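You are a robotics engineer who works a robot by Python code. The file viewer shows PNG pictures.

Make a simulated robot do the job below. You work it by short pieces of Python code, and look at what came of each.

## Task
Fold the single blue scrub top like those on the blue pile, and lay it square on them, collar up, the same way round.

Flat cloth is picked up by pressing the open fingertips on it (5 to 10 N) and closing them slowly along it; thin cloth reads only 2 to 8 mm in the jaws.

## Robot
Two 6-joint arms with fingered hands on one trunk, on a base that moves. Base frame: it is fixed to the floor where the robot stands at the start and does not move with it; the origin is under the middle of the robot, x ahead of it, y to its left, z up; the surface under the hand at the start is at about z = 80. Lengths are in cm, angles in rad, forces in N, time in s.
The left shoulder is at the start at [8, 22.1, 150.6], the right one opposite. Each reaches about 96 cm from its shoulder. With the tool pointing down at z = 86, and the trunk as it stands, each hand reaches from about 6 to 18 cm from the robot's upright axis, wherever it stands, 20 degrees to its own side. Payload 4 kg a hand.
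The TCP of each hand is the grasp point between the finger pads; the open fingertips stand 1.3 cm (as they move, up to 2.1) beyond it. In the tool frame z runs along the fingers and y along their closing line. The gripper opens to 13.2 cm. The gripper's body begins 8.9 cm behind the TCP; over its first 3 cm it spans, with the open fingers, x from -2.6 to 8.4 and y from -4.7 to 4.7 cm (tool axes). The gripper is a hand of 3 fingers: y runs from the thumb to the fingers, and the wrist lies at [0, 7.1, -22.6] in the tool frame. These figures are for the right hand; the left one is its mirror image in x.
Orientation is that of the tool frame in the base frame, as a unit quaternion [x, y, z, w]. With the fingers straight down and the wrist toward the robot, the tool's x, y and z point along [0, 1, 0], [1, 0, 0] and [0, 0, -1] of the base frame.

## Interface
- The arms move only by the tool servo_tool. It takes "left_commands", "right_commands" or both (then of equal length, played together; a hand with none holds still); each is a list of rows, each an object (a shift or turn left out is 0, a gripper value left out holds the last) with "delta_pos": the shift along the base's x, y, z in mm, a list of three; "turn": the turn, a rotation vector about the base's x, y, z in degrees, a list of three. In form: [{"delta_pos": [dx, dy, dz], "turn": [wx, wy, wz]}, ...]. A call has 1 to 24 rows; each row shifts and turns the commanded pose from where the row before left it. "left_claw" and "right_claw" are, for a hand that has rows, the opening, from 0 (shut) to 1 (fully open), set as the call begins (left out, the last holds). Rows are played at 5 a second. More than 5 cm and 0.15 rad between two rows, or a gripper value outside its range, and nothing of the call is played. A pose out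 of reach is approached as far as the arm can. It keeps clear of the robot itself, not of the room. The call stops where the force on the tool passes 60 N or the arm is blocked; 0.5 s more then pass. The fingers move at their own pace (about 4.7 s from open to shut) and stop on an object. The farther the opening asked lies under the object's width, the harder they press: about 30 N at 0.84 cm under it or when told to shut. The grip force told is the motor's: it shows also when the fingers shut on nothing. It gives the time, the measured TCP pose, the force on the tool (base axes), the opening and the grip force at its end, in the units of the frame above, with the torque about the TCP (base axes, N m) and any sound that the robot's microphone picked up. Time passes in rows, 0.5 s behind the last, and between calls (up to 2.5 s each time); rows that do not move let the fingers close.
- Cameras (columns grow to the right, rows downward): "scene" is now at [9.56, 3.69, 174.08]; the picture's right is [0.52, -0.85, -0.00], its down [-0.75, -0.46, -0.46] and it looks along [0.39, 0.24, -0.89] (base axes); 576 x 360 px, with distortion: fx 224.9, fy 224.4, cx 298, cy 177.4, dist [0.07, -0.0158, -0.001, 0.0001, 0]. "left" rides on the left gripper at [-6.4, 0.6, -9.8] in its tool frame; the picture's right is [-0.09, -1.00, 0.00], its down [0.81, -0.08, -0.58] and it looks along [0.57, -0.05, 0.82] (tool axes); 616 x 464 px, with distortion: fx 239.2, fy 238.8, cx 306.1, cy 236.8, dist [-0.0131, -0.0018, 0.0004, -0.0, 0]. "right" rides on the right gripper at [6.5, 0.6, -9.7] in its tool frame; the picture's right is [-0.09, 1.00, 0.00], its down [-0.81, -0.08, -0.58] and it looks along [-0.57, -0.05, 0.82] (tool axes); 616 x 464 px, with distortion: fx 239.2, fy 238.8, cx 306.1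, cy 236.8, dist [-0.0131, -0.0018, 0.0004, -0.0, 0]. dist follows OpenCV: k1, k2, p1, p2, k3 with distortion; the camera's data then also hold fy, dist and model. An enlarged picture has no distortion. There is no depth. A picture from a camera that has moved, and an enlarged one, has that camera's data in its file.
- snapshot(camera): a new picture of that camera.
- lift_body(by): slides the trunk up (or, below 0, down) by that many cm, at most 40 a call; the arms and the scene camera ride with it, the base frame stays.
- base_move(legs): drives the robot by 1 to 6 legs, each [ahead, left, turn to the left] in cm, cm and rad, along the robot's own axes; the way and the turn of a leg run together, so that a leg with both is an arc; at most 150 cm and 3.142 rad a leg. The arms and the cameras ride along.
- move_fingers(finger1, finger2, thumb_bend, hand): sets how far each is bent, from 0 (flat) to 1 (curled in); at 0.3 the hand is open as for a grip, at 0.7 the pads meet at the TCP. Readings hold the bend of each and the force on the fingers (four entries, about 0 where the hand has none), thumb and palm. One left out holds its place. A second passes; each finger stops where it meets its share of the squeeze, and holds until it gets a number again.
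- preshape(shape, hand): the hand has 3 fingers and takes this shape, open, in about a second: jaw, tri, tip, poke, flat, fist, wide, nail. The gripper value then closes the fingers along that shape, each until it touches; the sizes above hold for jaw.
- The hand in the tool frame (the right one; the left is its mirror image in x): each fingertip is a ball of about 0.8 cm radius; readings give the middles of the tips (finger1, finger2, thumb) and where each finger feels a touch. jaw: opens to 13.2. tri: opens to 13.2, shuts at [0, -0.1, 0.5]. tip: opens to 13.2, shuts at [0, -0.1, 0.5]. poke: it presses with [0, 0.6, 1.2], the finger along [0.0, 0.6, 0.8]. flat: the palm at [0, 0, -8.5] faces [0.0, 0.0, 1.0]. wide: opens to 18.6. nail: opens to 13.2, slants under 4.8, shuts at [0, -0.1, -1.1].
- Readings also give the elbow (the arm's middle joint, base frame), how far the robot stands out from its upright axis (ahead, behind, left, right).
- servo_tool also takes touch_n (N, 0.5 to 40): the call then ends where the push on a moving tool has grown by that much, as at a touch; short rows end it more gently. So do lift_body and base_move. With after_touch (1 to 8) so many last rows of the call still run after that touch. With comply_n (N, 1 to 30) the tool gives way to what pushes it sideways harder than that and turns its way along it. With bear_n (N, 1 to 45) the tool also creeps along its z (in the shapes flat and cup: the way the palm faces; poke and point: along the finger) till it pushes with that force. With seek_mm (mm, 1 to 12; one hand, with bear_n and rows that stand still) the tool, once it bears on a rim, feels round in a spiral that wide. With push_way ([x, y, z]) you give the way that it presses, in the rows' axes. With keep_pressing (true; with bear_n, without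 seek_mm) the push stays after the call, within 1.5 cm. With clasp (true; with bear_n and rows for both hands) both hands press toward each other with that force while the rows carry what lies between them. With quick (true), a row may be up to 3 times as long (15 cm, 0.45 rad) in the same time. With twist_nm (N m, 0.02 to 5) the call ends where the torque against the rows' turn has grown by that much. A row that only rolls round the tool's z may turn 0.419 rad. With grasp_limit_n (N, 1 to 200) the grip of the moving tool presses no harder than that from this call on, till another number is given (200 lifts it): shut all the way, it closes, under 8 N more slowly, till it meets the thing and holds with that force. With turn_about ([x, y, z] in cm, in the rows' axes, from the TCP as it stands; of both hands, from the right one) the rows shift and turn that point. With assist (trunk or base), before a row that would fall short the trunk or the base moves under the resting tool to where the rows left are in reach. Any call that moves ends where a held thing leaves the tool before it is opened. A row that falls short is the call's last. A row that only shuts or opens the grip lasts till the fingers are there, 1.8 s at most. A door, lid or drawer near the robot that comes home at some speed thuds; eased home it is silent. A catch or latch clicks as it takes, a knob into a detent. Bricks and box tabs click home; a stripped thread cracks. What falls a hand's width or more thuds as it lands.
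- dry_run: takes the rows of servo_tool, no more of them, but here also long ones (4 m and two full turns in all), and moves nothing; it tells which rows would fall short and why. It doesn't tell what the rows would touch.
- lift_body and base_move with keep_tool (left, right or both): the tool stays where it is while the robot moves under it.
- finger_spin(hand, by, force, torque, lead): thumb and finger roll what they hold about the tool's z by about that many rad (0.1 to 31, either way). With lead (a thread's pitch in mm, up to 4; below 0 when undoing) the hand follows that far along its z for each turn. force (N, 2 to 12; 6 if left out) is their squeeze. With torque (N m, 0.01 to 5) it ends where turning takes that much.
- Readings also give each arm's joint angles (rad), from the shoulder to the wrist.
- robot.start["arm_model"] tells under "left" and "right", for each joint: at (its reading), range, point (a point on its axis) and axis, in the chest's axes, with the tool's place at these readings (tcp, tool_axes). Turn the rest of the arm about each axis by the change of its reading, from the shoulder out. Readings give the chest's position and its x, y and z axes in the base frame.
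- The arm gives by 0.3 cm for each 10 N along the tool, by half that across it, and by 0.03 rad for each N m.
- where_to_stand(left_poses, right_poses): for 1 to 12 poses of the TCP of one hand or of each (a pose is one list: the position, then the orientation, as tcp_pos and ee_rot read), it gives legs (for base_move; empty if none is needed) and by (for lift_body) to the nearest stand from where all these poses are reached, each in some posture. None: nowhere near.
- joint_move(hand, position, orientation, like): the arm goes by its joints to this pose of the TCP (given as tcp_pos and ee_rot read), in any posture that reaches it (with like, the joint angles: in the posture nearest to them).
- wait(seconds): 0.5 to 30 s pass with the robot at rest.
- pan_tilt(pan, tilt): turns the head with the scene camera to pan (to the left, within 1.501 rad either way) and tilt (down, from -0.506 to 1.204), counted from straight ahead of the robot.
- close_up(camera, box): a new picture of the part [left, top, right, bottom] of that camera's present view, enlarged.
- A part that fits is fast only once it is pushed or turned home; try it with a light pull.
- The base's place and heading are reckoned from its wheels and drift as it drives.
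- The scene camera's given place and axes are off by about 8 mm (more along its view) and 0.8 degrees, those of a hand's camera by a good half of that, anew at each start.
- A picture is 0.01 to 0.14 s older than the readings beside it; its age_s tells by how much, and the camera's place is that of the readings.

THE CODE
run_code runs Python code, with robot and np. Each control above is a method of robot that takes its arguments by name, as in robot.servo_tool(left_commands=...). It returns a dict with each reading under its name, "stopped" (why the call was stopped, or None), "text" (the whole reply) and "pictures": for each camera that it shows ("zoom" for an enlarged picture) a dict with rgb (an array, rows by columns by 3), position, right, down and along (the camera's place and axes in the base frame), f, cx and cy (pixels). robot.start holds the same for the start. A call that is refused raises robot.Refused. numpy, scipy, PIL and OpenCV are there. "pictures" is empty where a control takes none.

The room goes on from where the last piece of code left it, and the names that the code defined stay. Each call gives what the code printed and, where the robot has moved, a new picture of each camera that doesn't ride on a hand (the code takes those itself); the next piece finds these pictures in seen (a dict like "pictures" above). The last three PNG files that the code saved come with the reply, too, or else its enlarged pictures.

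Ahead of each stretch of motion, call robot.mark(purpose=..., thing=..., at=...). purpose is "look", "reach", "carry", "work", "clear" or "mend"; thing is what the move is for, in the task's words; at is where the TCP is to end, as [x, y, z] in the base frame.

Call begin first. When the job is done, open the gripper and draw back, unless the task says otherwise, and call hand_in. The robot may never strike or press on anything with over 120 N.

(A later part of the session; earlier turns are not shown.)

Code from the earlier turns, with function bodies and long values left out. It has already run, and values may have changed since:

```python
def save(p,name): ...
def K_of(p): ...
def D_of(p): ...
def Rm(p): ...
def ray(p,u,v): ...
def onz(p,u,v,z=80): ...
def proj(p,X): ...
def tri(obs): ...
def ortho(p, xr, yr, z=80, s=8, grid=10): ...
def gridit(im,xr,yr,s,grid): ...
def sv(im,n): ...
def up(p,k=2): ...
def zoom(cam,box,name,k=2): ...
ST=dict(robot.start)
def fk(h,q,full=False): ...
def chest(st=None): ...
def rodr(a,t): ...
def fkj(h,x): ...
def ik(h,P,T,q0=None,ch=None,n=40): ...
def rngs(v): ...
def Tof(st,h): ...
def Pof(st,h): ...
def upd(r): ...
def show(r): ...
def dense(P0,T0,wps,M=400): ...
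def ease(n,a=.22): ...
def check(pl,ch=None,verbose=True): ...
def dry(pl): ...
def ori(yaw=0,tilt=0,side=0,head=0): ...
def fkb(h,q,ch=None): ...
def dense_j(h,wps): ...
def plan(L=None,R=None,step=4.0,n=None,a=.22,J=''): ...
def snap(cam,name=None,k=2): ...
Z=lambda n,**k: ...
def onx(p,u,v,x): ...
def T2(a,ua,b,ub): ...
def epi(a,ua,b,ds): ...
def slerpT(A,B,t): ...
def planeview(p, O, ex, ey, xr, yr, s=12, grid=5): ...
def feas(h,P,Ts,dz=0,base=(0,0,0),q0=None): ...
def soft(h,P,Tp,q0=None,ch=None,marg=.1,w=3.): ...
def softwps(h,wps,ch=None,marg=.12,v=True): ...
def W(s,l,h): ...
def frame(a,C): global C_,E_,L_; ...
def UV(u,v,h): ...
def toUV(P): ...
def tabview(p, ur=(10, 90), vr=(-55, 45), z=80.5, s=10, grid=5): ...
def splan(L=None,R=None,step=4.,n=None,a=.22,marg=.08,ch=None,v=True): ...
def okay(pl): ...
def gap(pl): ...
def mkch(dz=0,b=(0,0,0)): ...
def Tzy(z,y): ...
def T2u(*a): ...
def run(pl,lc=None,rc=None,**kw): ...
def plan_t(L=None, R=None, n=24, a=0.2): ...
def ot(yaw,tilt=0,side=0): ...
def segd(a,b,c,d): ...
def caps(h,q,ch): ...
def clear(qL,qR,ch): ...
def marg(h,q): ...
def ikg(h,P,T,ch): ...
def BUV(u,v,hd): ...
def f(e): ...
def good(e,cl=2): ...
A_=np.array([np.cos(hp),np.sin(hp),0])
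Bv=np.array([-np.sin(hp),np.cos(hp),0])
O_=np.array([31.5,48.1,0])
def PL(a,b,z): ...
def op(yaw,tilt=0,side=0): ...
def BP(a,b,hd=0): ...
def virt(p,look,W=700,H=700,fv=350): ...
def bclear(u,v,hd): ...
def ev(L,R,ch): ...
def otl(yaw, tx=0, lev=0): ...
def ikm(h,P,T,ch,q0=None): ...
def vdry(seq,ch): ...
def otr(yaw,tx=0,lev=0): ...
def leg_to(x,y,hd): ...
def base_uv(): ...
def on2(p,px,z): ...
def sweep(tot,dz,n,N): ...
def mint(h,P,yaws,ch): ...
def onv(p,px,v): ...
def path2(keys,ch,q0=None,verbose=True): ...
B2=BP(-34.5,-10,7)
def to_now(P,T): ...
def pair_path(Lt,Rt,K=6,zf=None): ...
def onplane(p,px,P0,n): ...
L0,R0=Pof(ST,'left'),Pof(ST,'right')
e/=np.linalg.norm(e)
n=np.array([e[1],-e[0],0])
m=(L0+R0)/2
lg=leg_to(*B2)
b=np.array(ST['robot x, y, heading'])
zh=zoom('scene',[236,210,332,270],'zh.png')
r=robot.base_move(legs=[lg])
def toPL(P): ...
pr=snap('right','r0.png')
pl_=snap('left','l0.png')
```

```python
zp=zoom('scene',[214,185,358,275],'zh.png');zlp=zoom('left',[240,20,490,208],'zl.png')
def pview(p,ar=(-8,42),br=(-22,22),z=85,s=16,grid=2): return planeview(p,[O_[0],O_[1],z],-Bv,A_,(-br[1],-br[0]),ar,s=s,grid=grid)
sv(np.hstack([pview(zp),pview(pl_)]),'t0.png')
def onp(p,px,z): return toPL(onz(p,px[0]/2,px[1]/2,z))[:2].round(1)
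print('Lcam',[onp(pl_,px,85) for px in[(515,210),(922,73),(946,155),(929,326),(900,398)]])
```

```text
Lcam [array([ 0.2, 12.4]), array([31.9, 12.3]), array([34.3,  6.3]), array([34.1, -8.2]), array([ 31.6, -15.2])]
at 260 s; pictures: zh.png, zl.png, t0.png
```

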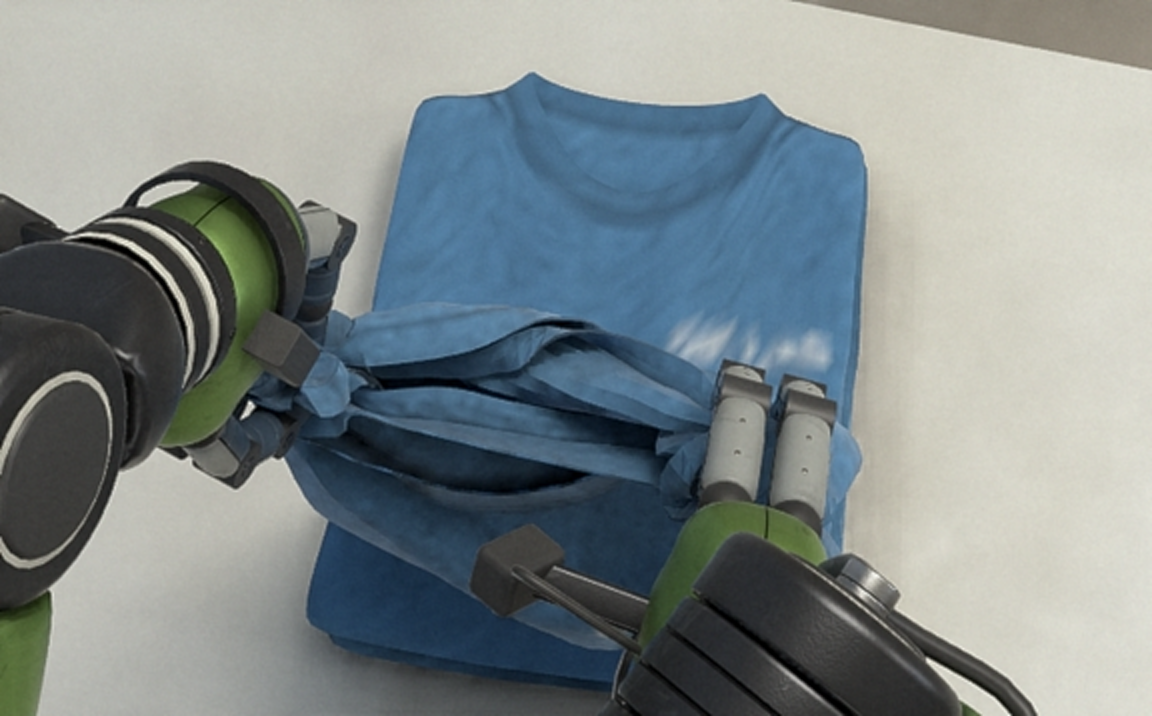

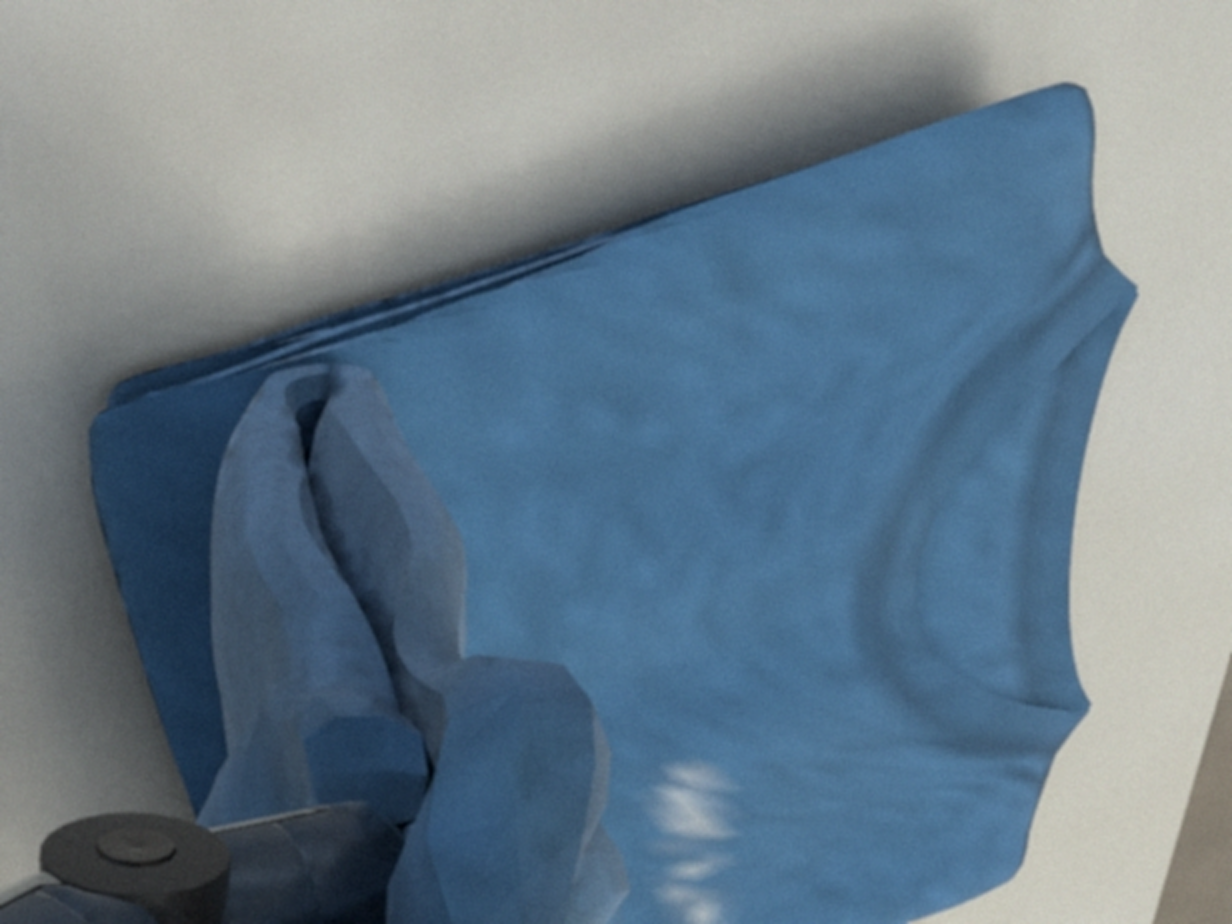

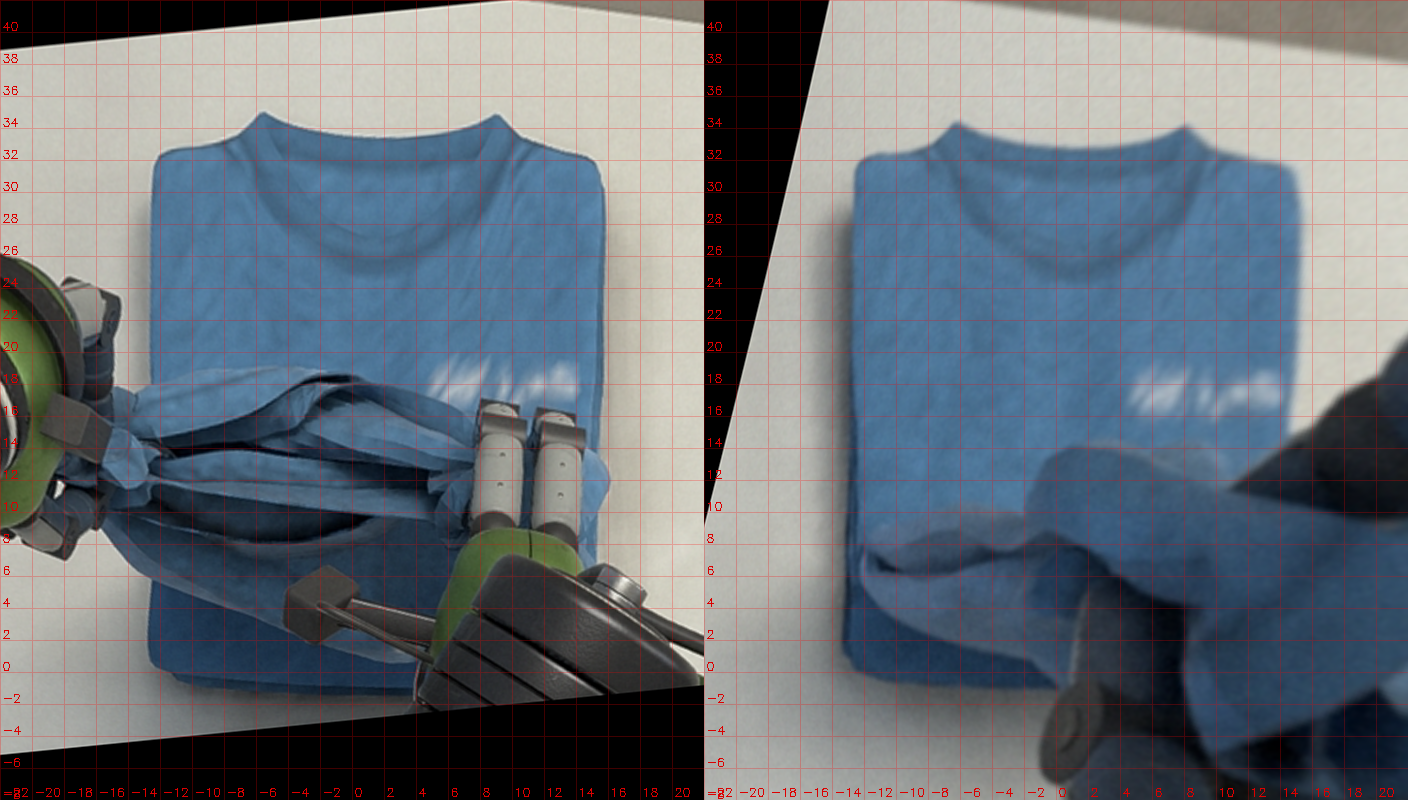

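```python
ch=chest()
print('R bottom corner',[toPL(onz(pr,272/2,495/2,z)).round(1) for z in(86,88)],'mid',[toPL(onz(pr,213/2,368/2,z)).round(1) for z in(86,88)])
print('L bottom corner',[toPL(onz(zlp,315/2,365/2,z)).round(1) for z in(86,88)],'scene mid',[onp(zp,(590,648),z) for z in(86,88)])
for aL,z in[(-2,114.5),(-4,113),(-6,111),(-5,111),(-6,109)]:
    s=''
    for yl,tl,sd in[(160,10,0),(160,0,0),(165,-10,0),(165,-20,0),(160,0,-15),(160,-10,-15),(160,0,15)]:
        q,E=ik('left',PL(aL,8.2,z),op(yl,tl,sd),ch=ch);s+=' |%s E%.1f q4 %.2f q6 %.2f q7 %.2f'%((yl,tl,sd),E,q[3],q[5],q[6]) if E<.3 else ''
    print(aL,z,s)
for aR,z in[(-2,114.5),(-3,111)]:
    for yr,tr in[(-10,55),(-5,50),(-10,45)]:
        q,E=ik('right',PL(aR,-10.2,z),op(yr,tr),ch=ch);print(aR,z,yr,tr,round(E,1),q.round(2))
```

```text
R bottom corner [array([ -1.2, -16.6,  86. ]), array([ -1.4, -15.9,  88. ])] mid [array([ 1. , -8.3, 86. ]), array([ 0.7, -8.1, 88. ])]
L bottom corner [array([ 7.1, 12.1, 86. ]), array([ 6.8, 12.2, 88. ])] scene mid [array([ 0.3, -2.6]), array([-0.2, -2.7])]
-2 114.5  |(160, 10, 0) E0.0 q4 2.54 q6 -1.16 q7 2.88 |(160, 0, 0) E0.0 q4 2.50 q6 -1.44 q7 2.92 |(160, 0, -15) E0.0 q4 2.46 q6 -1.44 q7 2.81 |(160, -10, -15) E0.0 q4 2.39 q6 -1.66 q7 2.89 |(160, 0, 15) E0.2 q4 2.47 q6 -1.51 q7 3.00
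-4 113  |(160, 10, 0) E0.0 q4 2.54 q6 -1.07 q7 2.88 |(160, 0, 0) E0.0 q4 2.51 q6 -1.36 q7 2.91 |(160, 0, -15) E0.0 q4 2.47 q6 -1.39 q7 2.75 |(160, -10, -15) E0.0 q4 2.40 q6 -1.61 q7 2.85
-6 111  |(160, 10, 0) E0.0 q4 2.51 q6 -0.96 q7 2.89 |(160, 0, 0) E0.0 q4 2.49 q6 -1.26 q7 2.91 |(160, 0, -15) E0.0 q4 2.45 q6 -1.32 q7 2.68 |(160, -10, -15) E0.0 q4 2.40 q6 -1.54 q7 2.79
-5 111  |(160, 10, 0) E0.0 q4 2.50 q6 -0.98 q7 2.88 |(160, 0, 0) E0.0 q4 2.48 q6 -1.27 q7 2.91 |(160, 0, -15) E0.0 q4 2.43 q6 -1.32 q7 2.69 |(160, -10, -15) E0.0 q4 2.38 q6 -1.54 q7 2.80
-6 109  |(160, 10, 0) E0.0 q4 2.45 q6 -0.90 q7 2.88 |(160, 0, 0) E0.0 q4 2.44 q6 -1.19 q7 2.90 |(160, 0, -15) E0.0 q4 2.40 q6 -1.26 q7 2.64 |(160, -10, -15) E0.0 q4 2.35 q6 -1.48 q7 2.75
-2 114.5 -10 55 0.0 [-1.08 -0.4   0.    2.39 -0.2  -1.78  1.23]
-2 114.5 -5 50 0.0 [-1.02 -0.35  0.    2.39 -0.14 -1.91  1.12]
-2 114.5 -10 45 0.0 [-0.94 -0.33  0.    2.41 -0.02 -1.94  1.16]
-3 111 -10 55 0.0 [-1.12 -0.44  0.    2.31 -0.21 -1.67  1.3 ]
-3 111 -5 50 0.0 [-1.06 -0.39  0.    2.32 -0.14 -1.8   1.18]
-3 111 -10 45 0.0 [-0.98 -0.38  0.    2.34 -0.03 -1.82  1.2 ]
at 260 s; pictures: none, as the robot has not moved
```

```python
Lw=[(PL(-3,8.3,114.8),op(160,0,-6)),(PL(-6.5,8.2,113),op(160,-3,-10)),(PL(-7,8.2,111.3),op(160,-3,-10))]
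Rw=[(PL(-1,-10.1,114.8),op(-9,53)),(PL(-2.7,-9.9,113),op(-8,51)),(PL(-3,-9.85,111.3),op(-8,48))]
pl=plan_t(L=Lw,R=Rw,n=9,a=.4);qs=check(pl);gap(pl);print(min(marg('left',q) for q in qs['left']),min(marg('right',q) for q in qs['right']))
assert okay(pl);r=run(pl)
pr=snap('right','r0.png');pl_=snap('left','l0.png');zp=zoom('scene',[214,195,358,285],'zh.png')
```

```text
left rows 9 bad [] maxdq 0.05 qend [ 0.02 -0.55  0.    2.48  0.45 -1.35  2.77]
right rows 9 bad [] maxdq 0.03 qend [-1.03 -0.38  0.    2.33 -0.09 -1.81  1.2 ]
[18.5 18.5 18.5 18.5 18.5 18.5 18.5 18.5 18.5 18.5]
0.03586692384511769 0.17605815118449009
t 262.2 stopped None
  left [ 22.   53.3 111.3] z-ax [ 0.01 -0.18 -0.98] y-ax [-1.   -0.02 -0.01] F [0.4, 1.2, 0.1] w 0.99 gf 29.8
  right [ 32.2  37.8 111.3] z-ax [ 0.7   0.26 -0.67] y-ax [0.67 0.1  0.74] F [-3.2, -0.1, -2.2] w 0.34 gf 29.7
  UV [34.4 46.3 31.3] [40.4 28.8 31.3]
at 263 s; pictures: scene, r0.png, l0.png, zh.png
```

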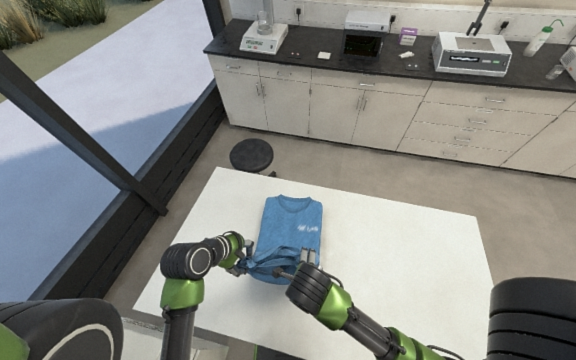

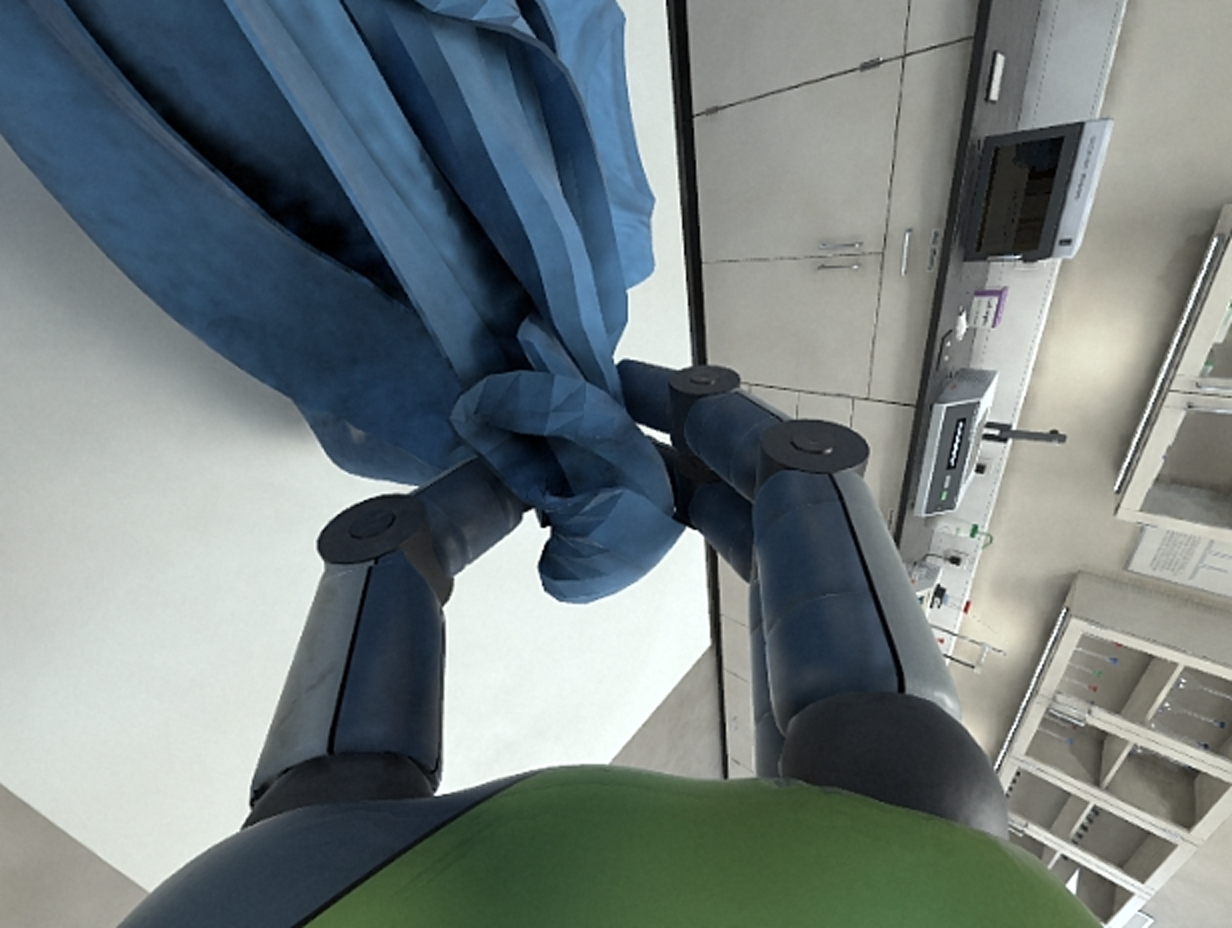

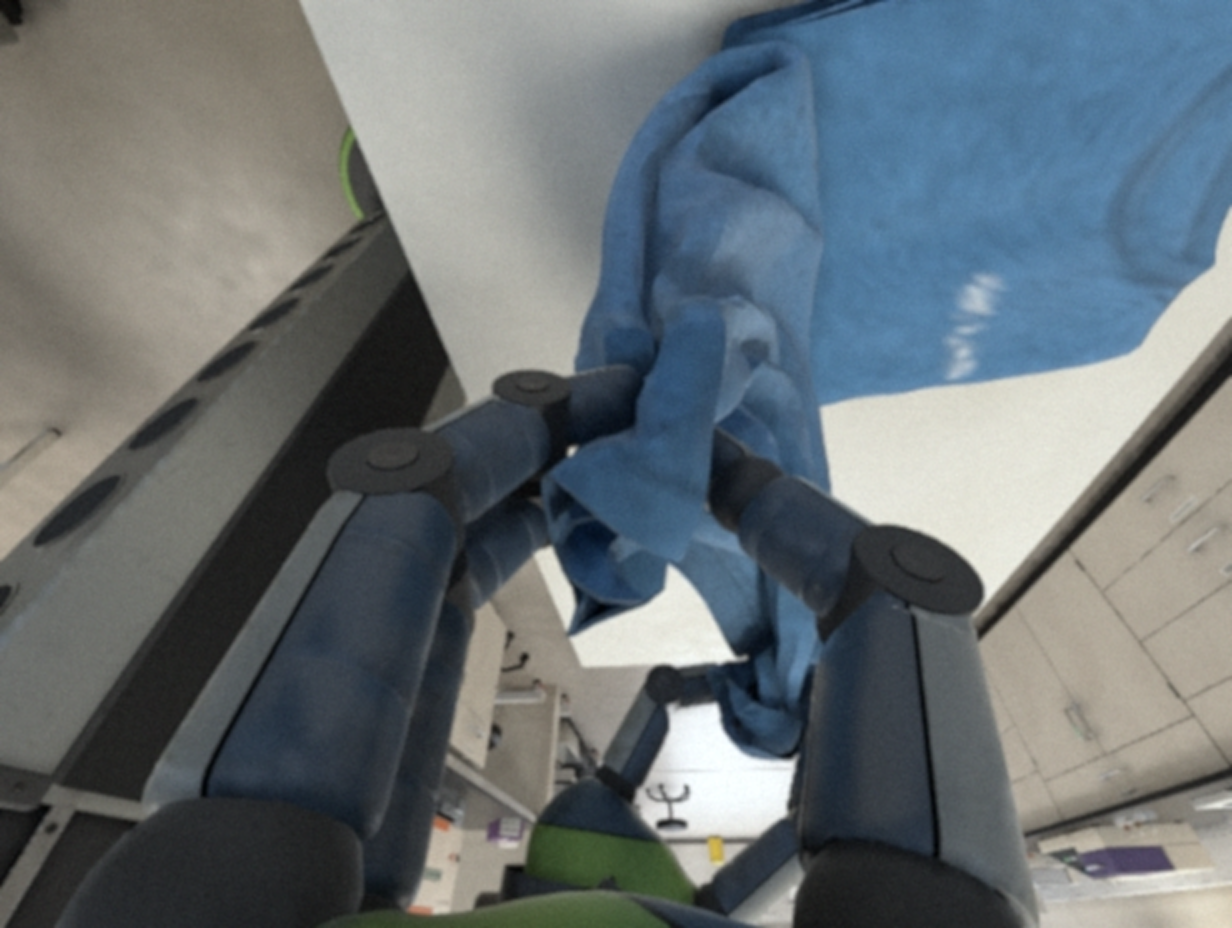

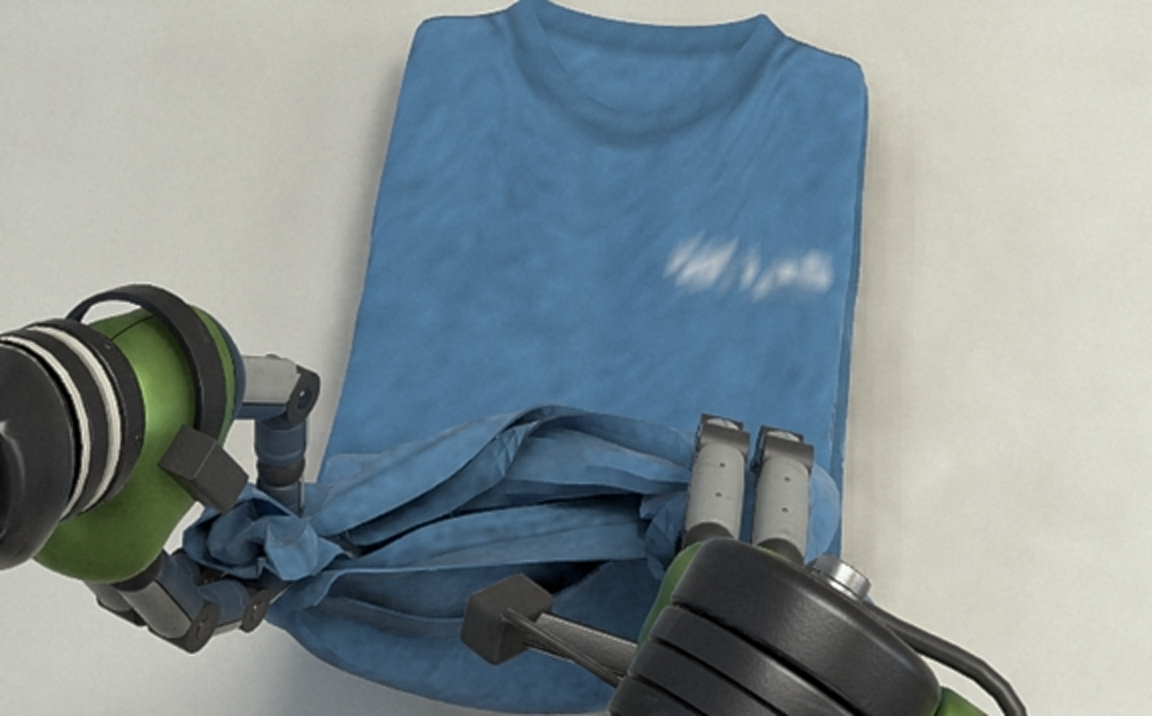

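```python
zl=zoom('left',[280,0,460,135],'zl.png')
print('L corner',[toPL(onz(pl_,795/2,50/2,z)).round(1) for z in(84,85.5,87)],'pile NL',onp(pl_,(727,45),85))
print('R corner',[toPL(onz(pr,335/2,465/2,z)).round(1) for z in(83,85.5,88)])
print('scene L',onp(zp,(330,457),85.5),onp(zp,(375,455),85.5))
zr=zoom('right',[90,140,270,275],'zr.png')
```

```text
L corner [array([ 4.2, 11.3, 84. ]), array([ 3.8, 11.5, 85.5]), array([ 3.4, 11.7, 87. ])] pile NL [ 0.3 12.6]
R corner [array([ -4.2, -17.1,  83. ]), array([ -4.6, -16.2,  85.5]), array([ -4.9, -15.2,  88. ])]
scene L [ 4.8 12.1] [5.1 9.7]
at 263 s; pictures: zl.png, zr.png
```

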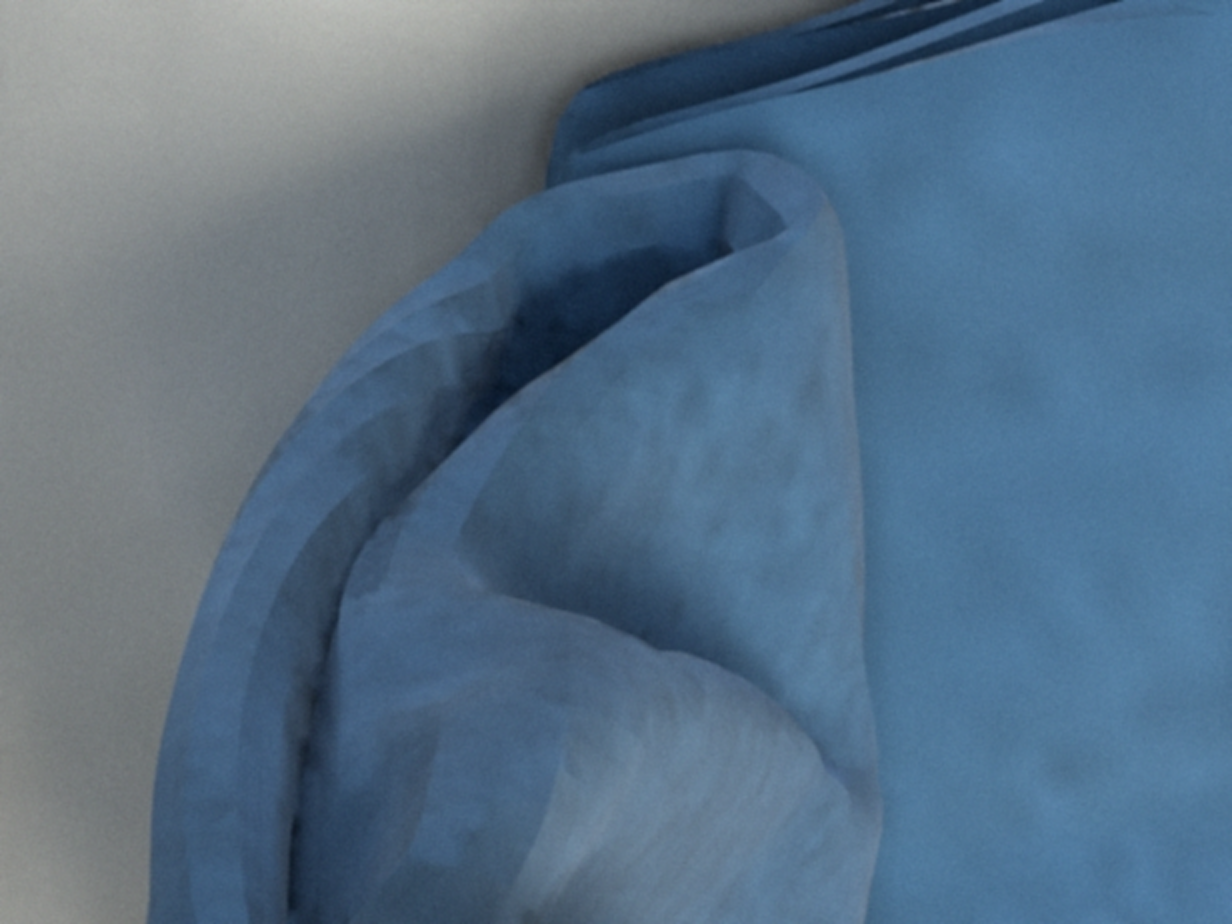

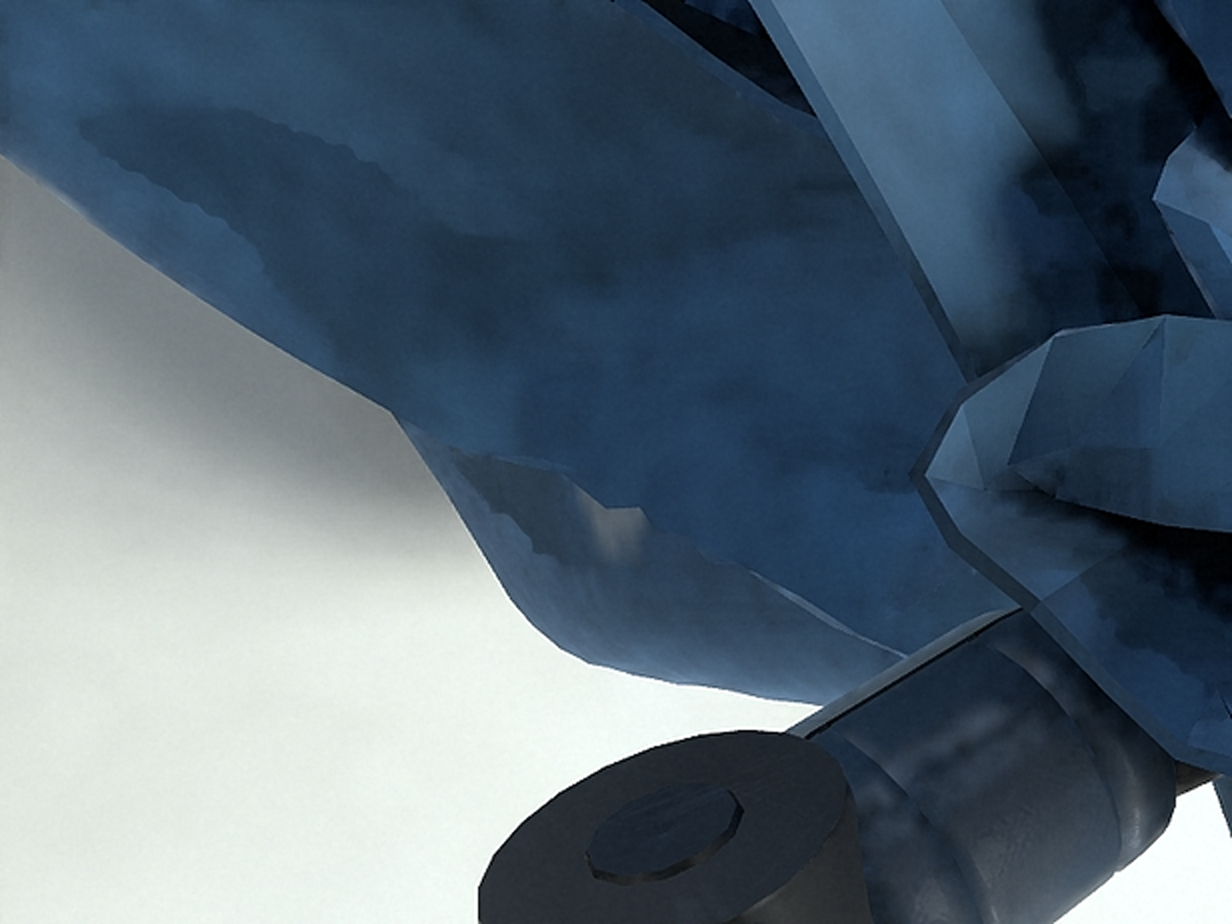

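```python
ch=chest()
for aL,z in[(-9,112),(-11,112),(-11,111),(-12.5,111),(-10,113.5)]:
    s=''
    for yl,tl,sd in[(160,-3,-10),(160,-15,-15),(160,-25,-20),(155,-20,-25)]:
        q,E=ik('left',PL(aL,8.2,z),op(yl,tl,sd),ch=ch);s+=' |%s E%.1f m%.2f q2 %.2f q4 %.2f'%((yl,tl,sd),E,marg('left',q),q[1],q[3])
    print(aL,z,s)
for aR,z in[(-7,112),(-8,111),(-9,111)]:
    for yr,tr in[(-8,48),(-8,42)]:
        q,E=ik('right',PL(aR,-9.9,z),op(yr,tr),ch=ch);print(aR,z,yr,tr,round(E,1),q.round(2))
pl=plan_t(L=[(PL(-10,8.2,112.5),op(160,-12,-14)),(PL(-12,8.2,111.3),op(160,-15,-15))],R=[(PL(-6.3,-9.9,112.5),op(-8,48)),(PL(-8,-9.85,111.3),op(-8,46))],n=7,a=.4)
qs=check(pl);gap(pl);print([round(clear(a,b,ch),1) for a,b in zip(qs['left'],qs['right'])],fkb('left',qs['left'][-1])[2].round(0));print(okay(pl))
```

```text
-9 112  |(160, -3, -10) E0.0 m0.03 q2 -0.61 q4 2.53 |(160, -15, -15) E0.0 m0.12 q2 -0.44 q4 2.44 |(160, -25, -20) E0.0 m0.13 q2 -0.32 q4 2.32 |(155, -20, -25) E0.0 m0.20 q2 -0.36 q4 2.32
-11 112  |(160, -3, -10) E0.0 m0.00 q2 -0.68 q4 2.56 |(160, -15, -15) E0.0 m0.09 q2 -0.50 q4 2.48 |(160, -25, -20) E0.0 m0.16 q2 -0.38 q4 2.37 |(155, -20, -25) E0.0 m0.19 q2 -0.41 q4 2.36
-11 111  |(160, -3, -10) E0.0 m0.03 q2 -0.69 q4 2.54 |(160, -15, -15) E0.0 m0.11 q2 -0.51 q4 2.45 |(160, -25, -20) E0.0 m0.18 q2 -0.38 q4 2.34 |(155, -20, -25) E0.0 m0.21 q2 -0.42 q4 2.33
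-12.5 111  |(160, -3, -10) E0.0 m0.01 q2 -0.74 q4 2.56 |(160, -15, -15) E0.0 m0.09 q2 -0.56 q4 2.48 |(160, -25, -20) E0.0 m0.19 q2 -0.43 q4 2.37 |(155, -20, -25) E0.0 m0.20 q2 -0.46 q4 2.36
-10 113.5  |(160, -3, -10) E0.7 m0.00 q2 -0.62 q4 2.57 |(160, -15, -15) E0.0 m0.07 q2 -0.45 q4 2.50 |(160, -25, -20) E0.0 m0.11 q2 -0.33 q4 2.38 |(155, -20, -25) E0.0 m0.16 q2 -0.37 q4 2.38
-7 112 -8 48 0.0 [-1.2  -0.42  0.    2.38 -0.11 -1.83  1.36]
-7 112 -8 42 0.0 [-1.1  -0.39  0.    2.39 -0.   -1.91  1.31]
-8 111 -8 48 0.0 [-1.24 -0.43  0.    2.36 -0.12 -1.8   1.41]
-8 111 -8 42 0.0 [-1.14 -0.41  0.    2.37 -0.01 -1.87  1.35]
-9 111 -8 48 0.0 [-1.29 -0.44  0.    2.36 -0.13 -1.8   1.46]
-9 111 -8 42 0.0 [-1.19 -0.42  0.    2.38 -0.01 -1.87  1.39]
left rows 7 bad [] maxdq 0.07 qend [ 0.14 -0.54  0.    2.48  0.55 -1.61  2.75]
right rows 7 bad [] maxdq 0.05 qend [-1.21 -0.42  0.    2.37 -0.08 -1.83  1.39]
[18.5 18.5 18.5 18.5 18.5 18.5 18.5 18.5]
[np.float64(5.5), np.float64(5.7), np.float64(5.8), np.float64(6.0), np.float64(6.2), np.float64(6.2), np.float64(6.2), np.float64(6.2)] [[ -0.  49. 169.]
 [ -0.  49. 159.]
 [-14.  40. 125.]
 [ -4.  47. 125.]
 [ 14.  59. 133.]
 [ 17.  57. 128.]]
True
at 263 s; pictures: scene
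```

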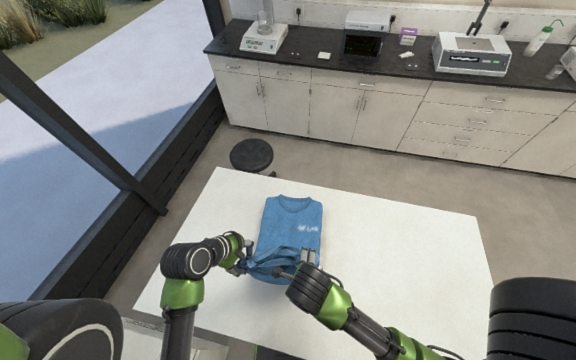

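```python
pl=plan_t(L=[(PL(-10,8.2,113.3),op(158,-14,-15)),(PL(-13,8.2,114),op(156,-24,-20))],R=[(PL(-6.8,-10,113.3),op(-8,50)),(PL(-10.5,-10.1,114),op(-8,50))],n=9,a=.4)
qs=check(pl);gap(pl);print(min(marg('left',q) for q in qs['left']),min(marg('right',q) for q in qs['right']))
assert okay(pl);r=run(pl)
pr=snap('right','r0.png');pl_=snap('left','l0.png');zp=zoom('scene',[214,215,358,305],'zh.png')
```

```text
left rows 9 bad [] maxdq 0.09 qend [ 0.21 -0.42  0.    2.45  0.7  -1.9   2.79]
right rows 9 bad [] maxdq 0.06 qend [-1.39 -0.43  0.    2.43 -0.18 -1.89  1.53]
[18.5 18.5 18.5 18.5 18.5 18.5 18.5 18.5 18.5 18.5]
0.06605855760763246 0.11568995252450254
t 265.5 stopped None
  left [ 16.4  51.2 114. ] z-ax [-0.27 -0.44 -0.86] y-ax [-0.96  0.18  0.21] F [-0.1, 1.2, 0.1] w 0.96 gf 30.6
  right [ 25.3  34.9 114.1] z-ax [ 0.71  0.27 -0.65] y-ax [0.65 0.1  0.76] F [-2.9, 0.1, -2.6] w 0.34 gf 30.0
  UV [28.5 45.6 34. ] [33.1 27.7 34.1]
at 267 s; pictures: scene, r0.png, l0.png, zh.png
```

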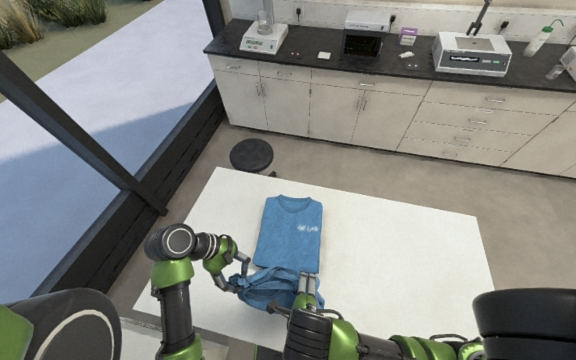

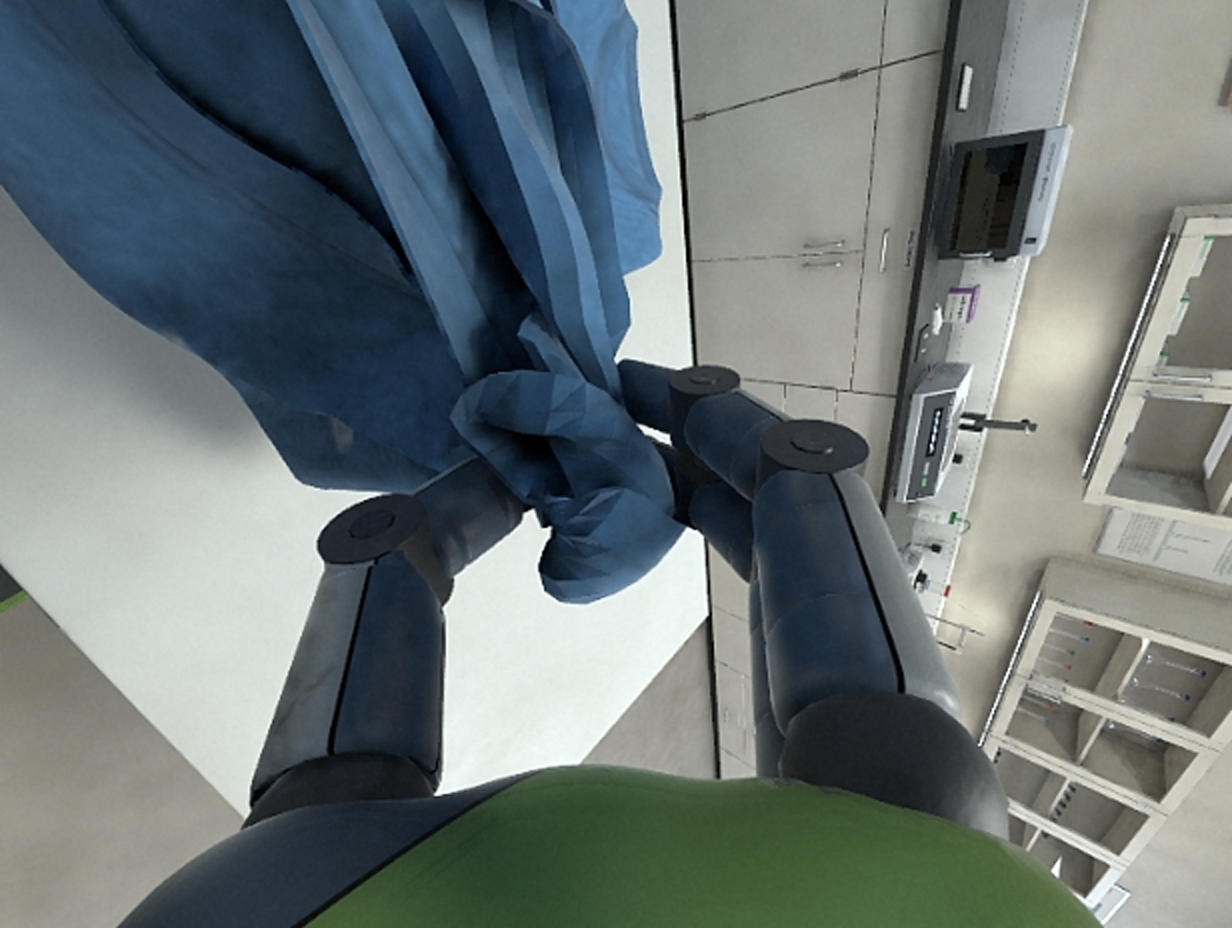

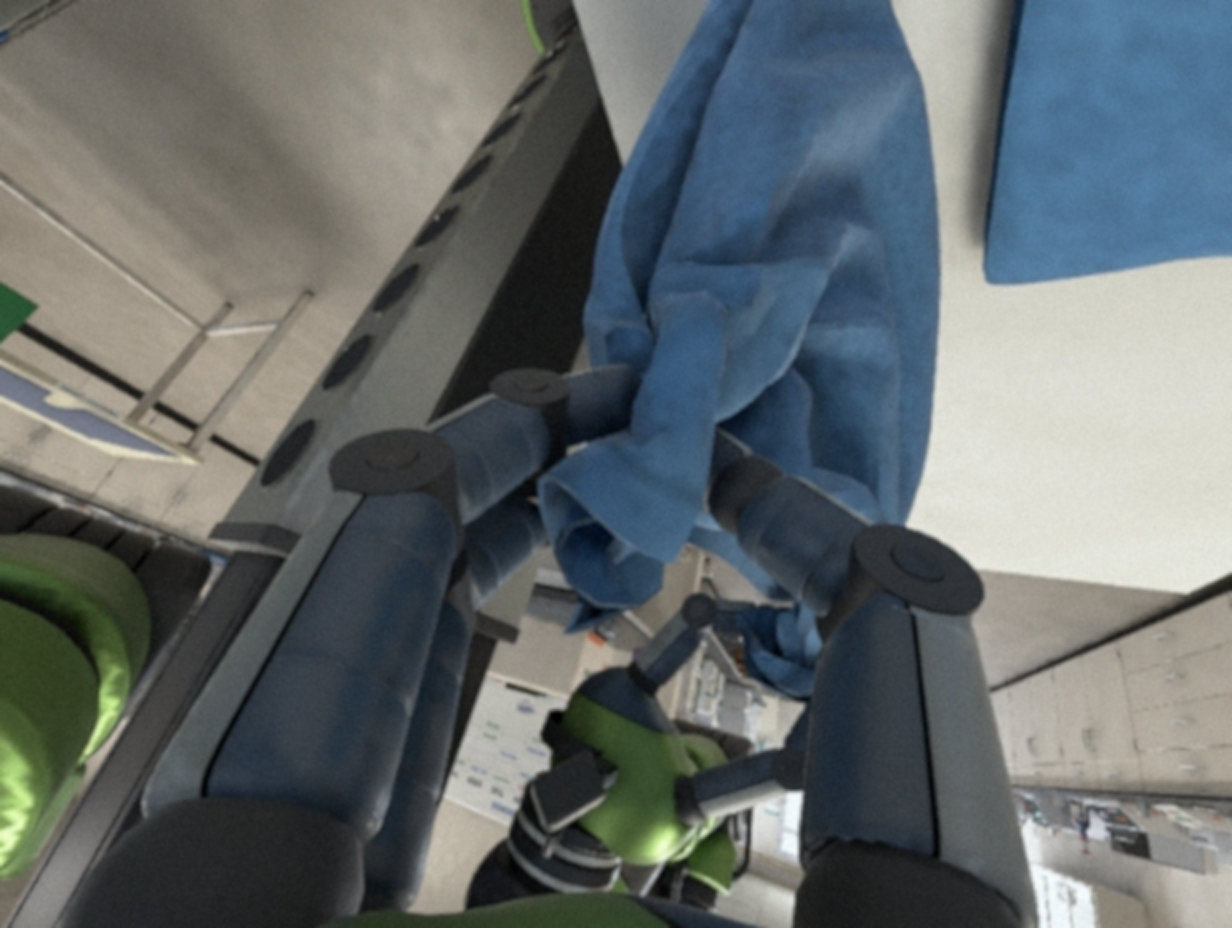

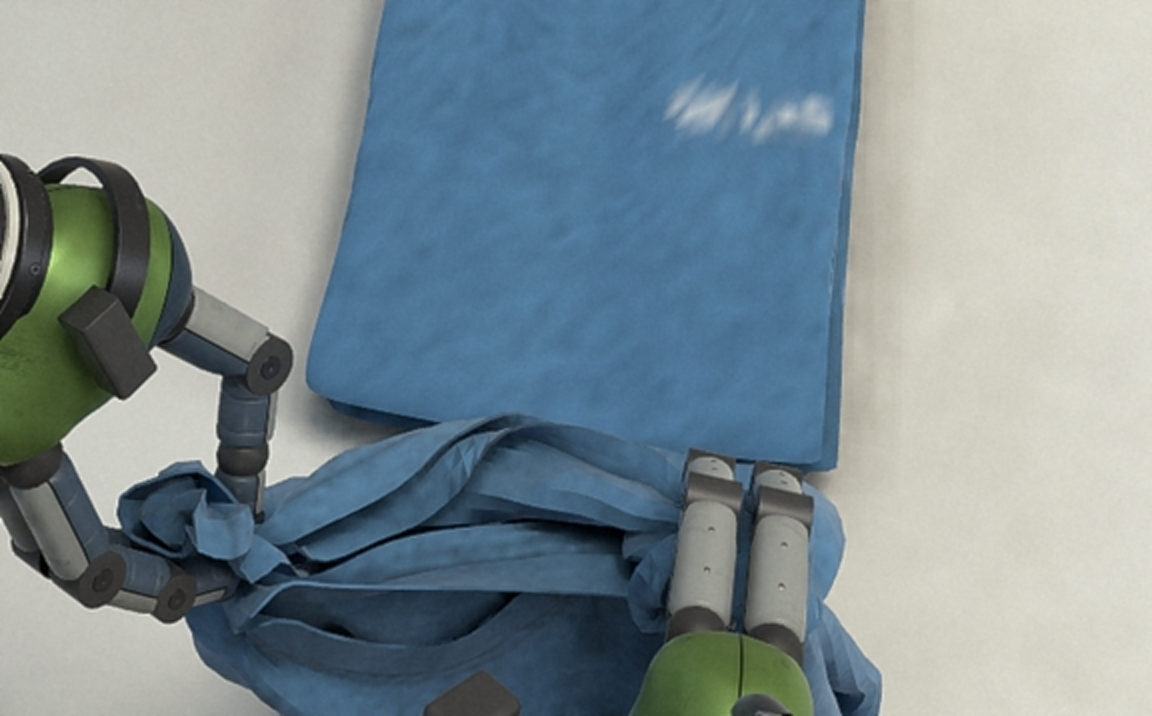

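```python
def LR(a,z,bc,yl,tl,sl,yr,tr,skew=0,g=18.5):
    hb=np.sqrt(g*g-skew*skew)/2
    return (PL(a-skew/2,bc+hb,z),op(yl,tl,sl)),(PL(a+skew/2,bc-hb,z),op(yr,tr))
K=[LR(-8.5,111.8,-.6,158,-15,-14,-8,48,3),LR(-2,111.3,-.3,160,-6,-8,-8,46,3),LR(3,110.5,-.3,160,-3,-4,-9,44,1.5),LR(8.5,106.8,-.5,161,-3,0,-10,37,.5),LR(15.5,100,-.9,162,-5,0,-10,28,0)]
pl=plan_t(L=[k[0] for k in K],R=[k[1] for k in K],n=22,a=.25);qs=check(pl);gap(pl);print(min(marg('left',q) for q in qs['left']),min(marg('right',q) for q in qs['right']))
assert okay(pl);r=run(pl)
pr=snap('right','r0.png');pl_=snap('left','l0.png');zp=zoom('scene',[214,195,358,285],'zh.png')
```

```text
left rows 22 bad [] maxdq 0.07 qend [-0.15  0.05  0.    1.67  0.19 -1.14  2.86]
right rows 22 bad [] maxdq 0.09 qend [-0.41  0.08  0.    1.65  0.2  -1.84  0.7 ]
[18.5 18.5 18.5 18.5 18.5 18.5 18.5 18.5 18.5 18.5 18.5 18.5 18.5 18.5
 18.5 18.5 18.5 18.5 18.5 18.5 18.5 18.5 18.5]
0.10627681955880774 0.1140563189502295
t 271.9 stopped None
  left [43.1 61.5 99.9] z-ax [-0.08 -0.03 -1.  ] y-ax [-1.   -0.05  0.08] F [0.0, 0.5, -0.1] w 0.99 gf 29.7
  right [49.6 44.2 99.9] z-ax [ 0.45  0.16 -0.88] y-ax [0.87 0.15 0.47] F [-1.9, -0.5, -1.7] w 0.36 gf 29.9
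  UV [56.9 49.  19.9] [58.9 30.7 19.9]
at 273 s; pictures: scene, r0.png, l0.png, zh.png
```

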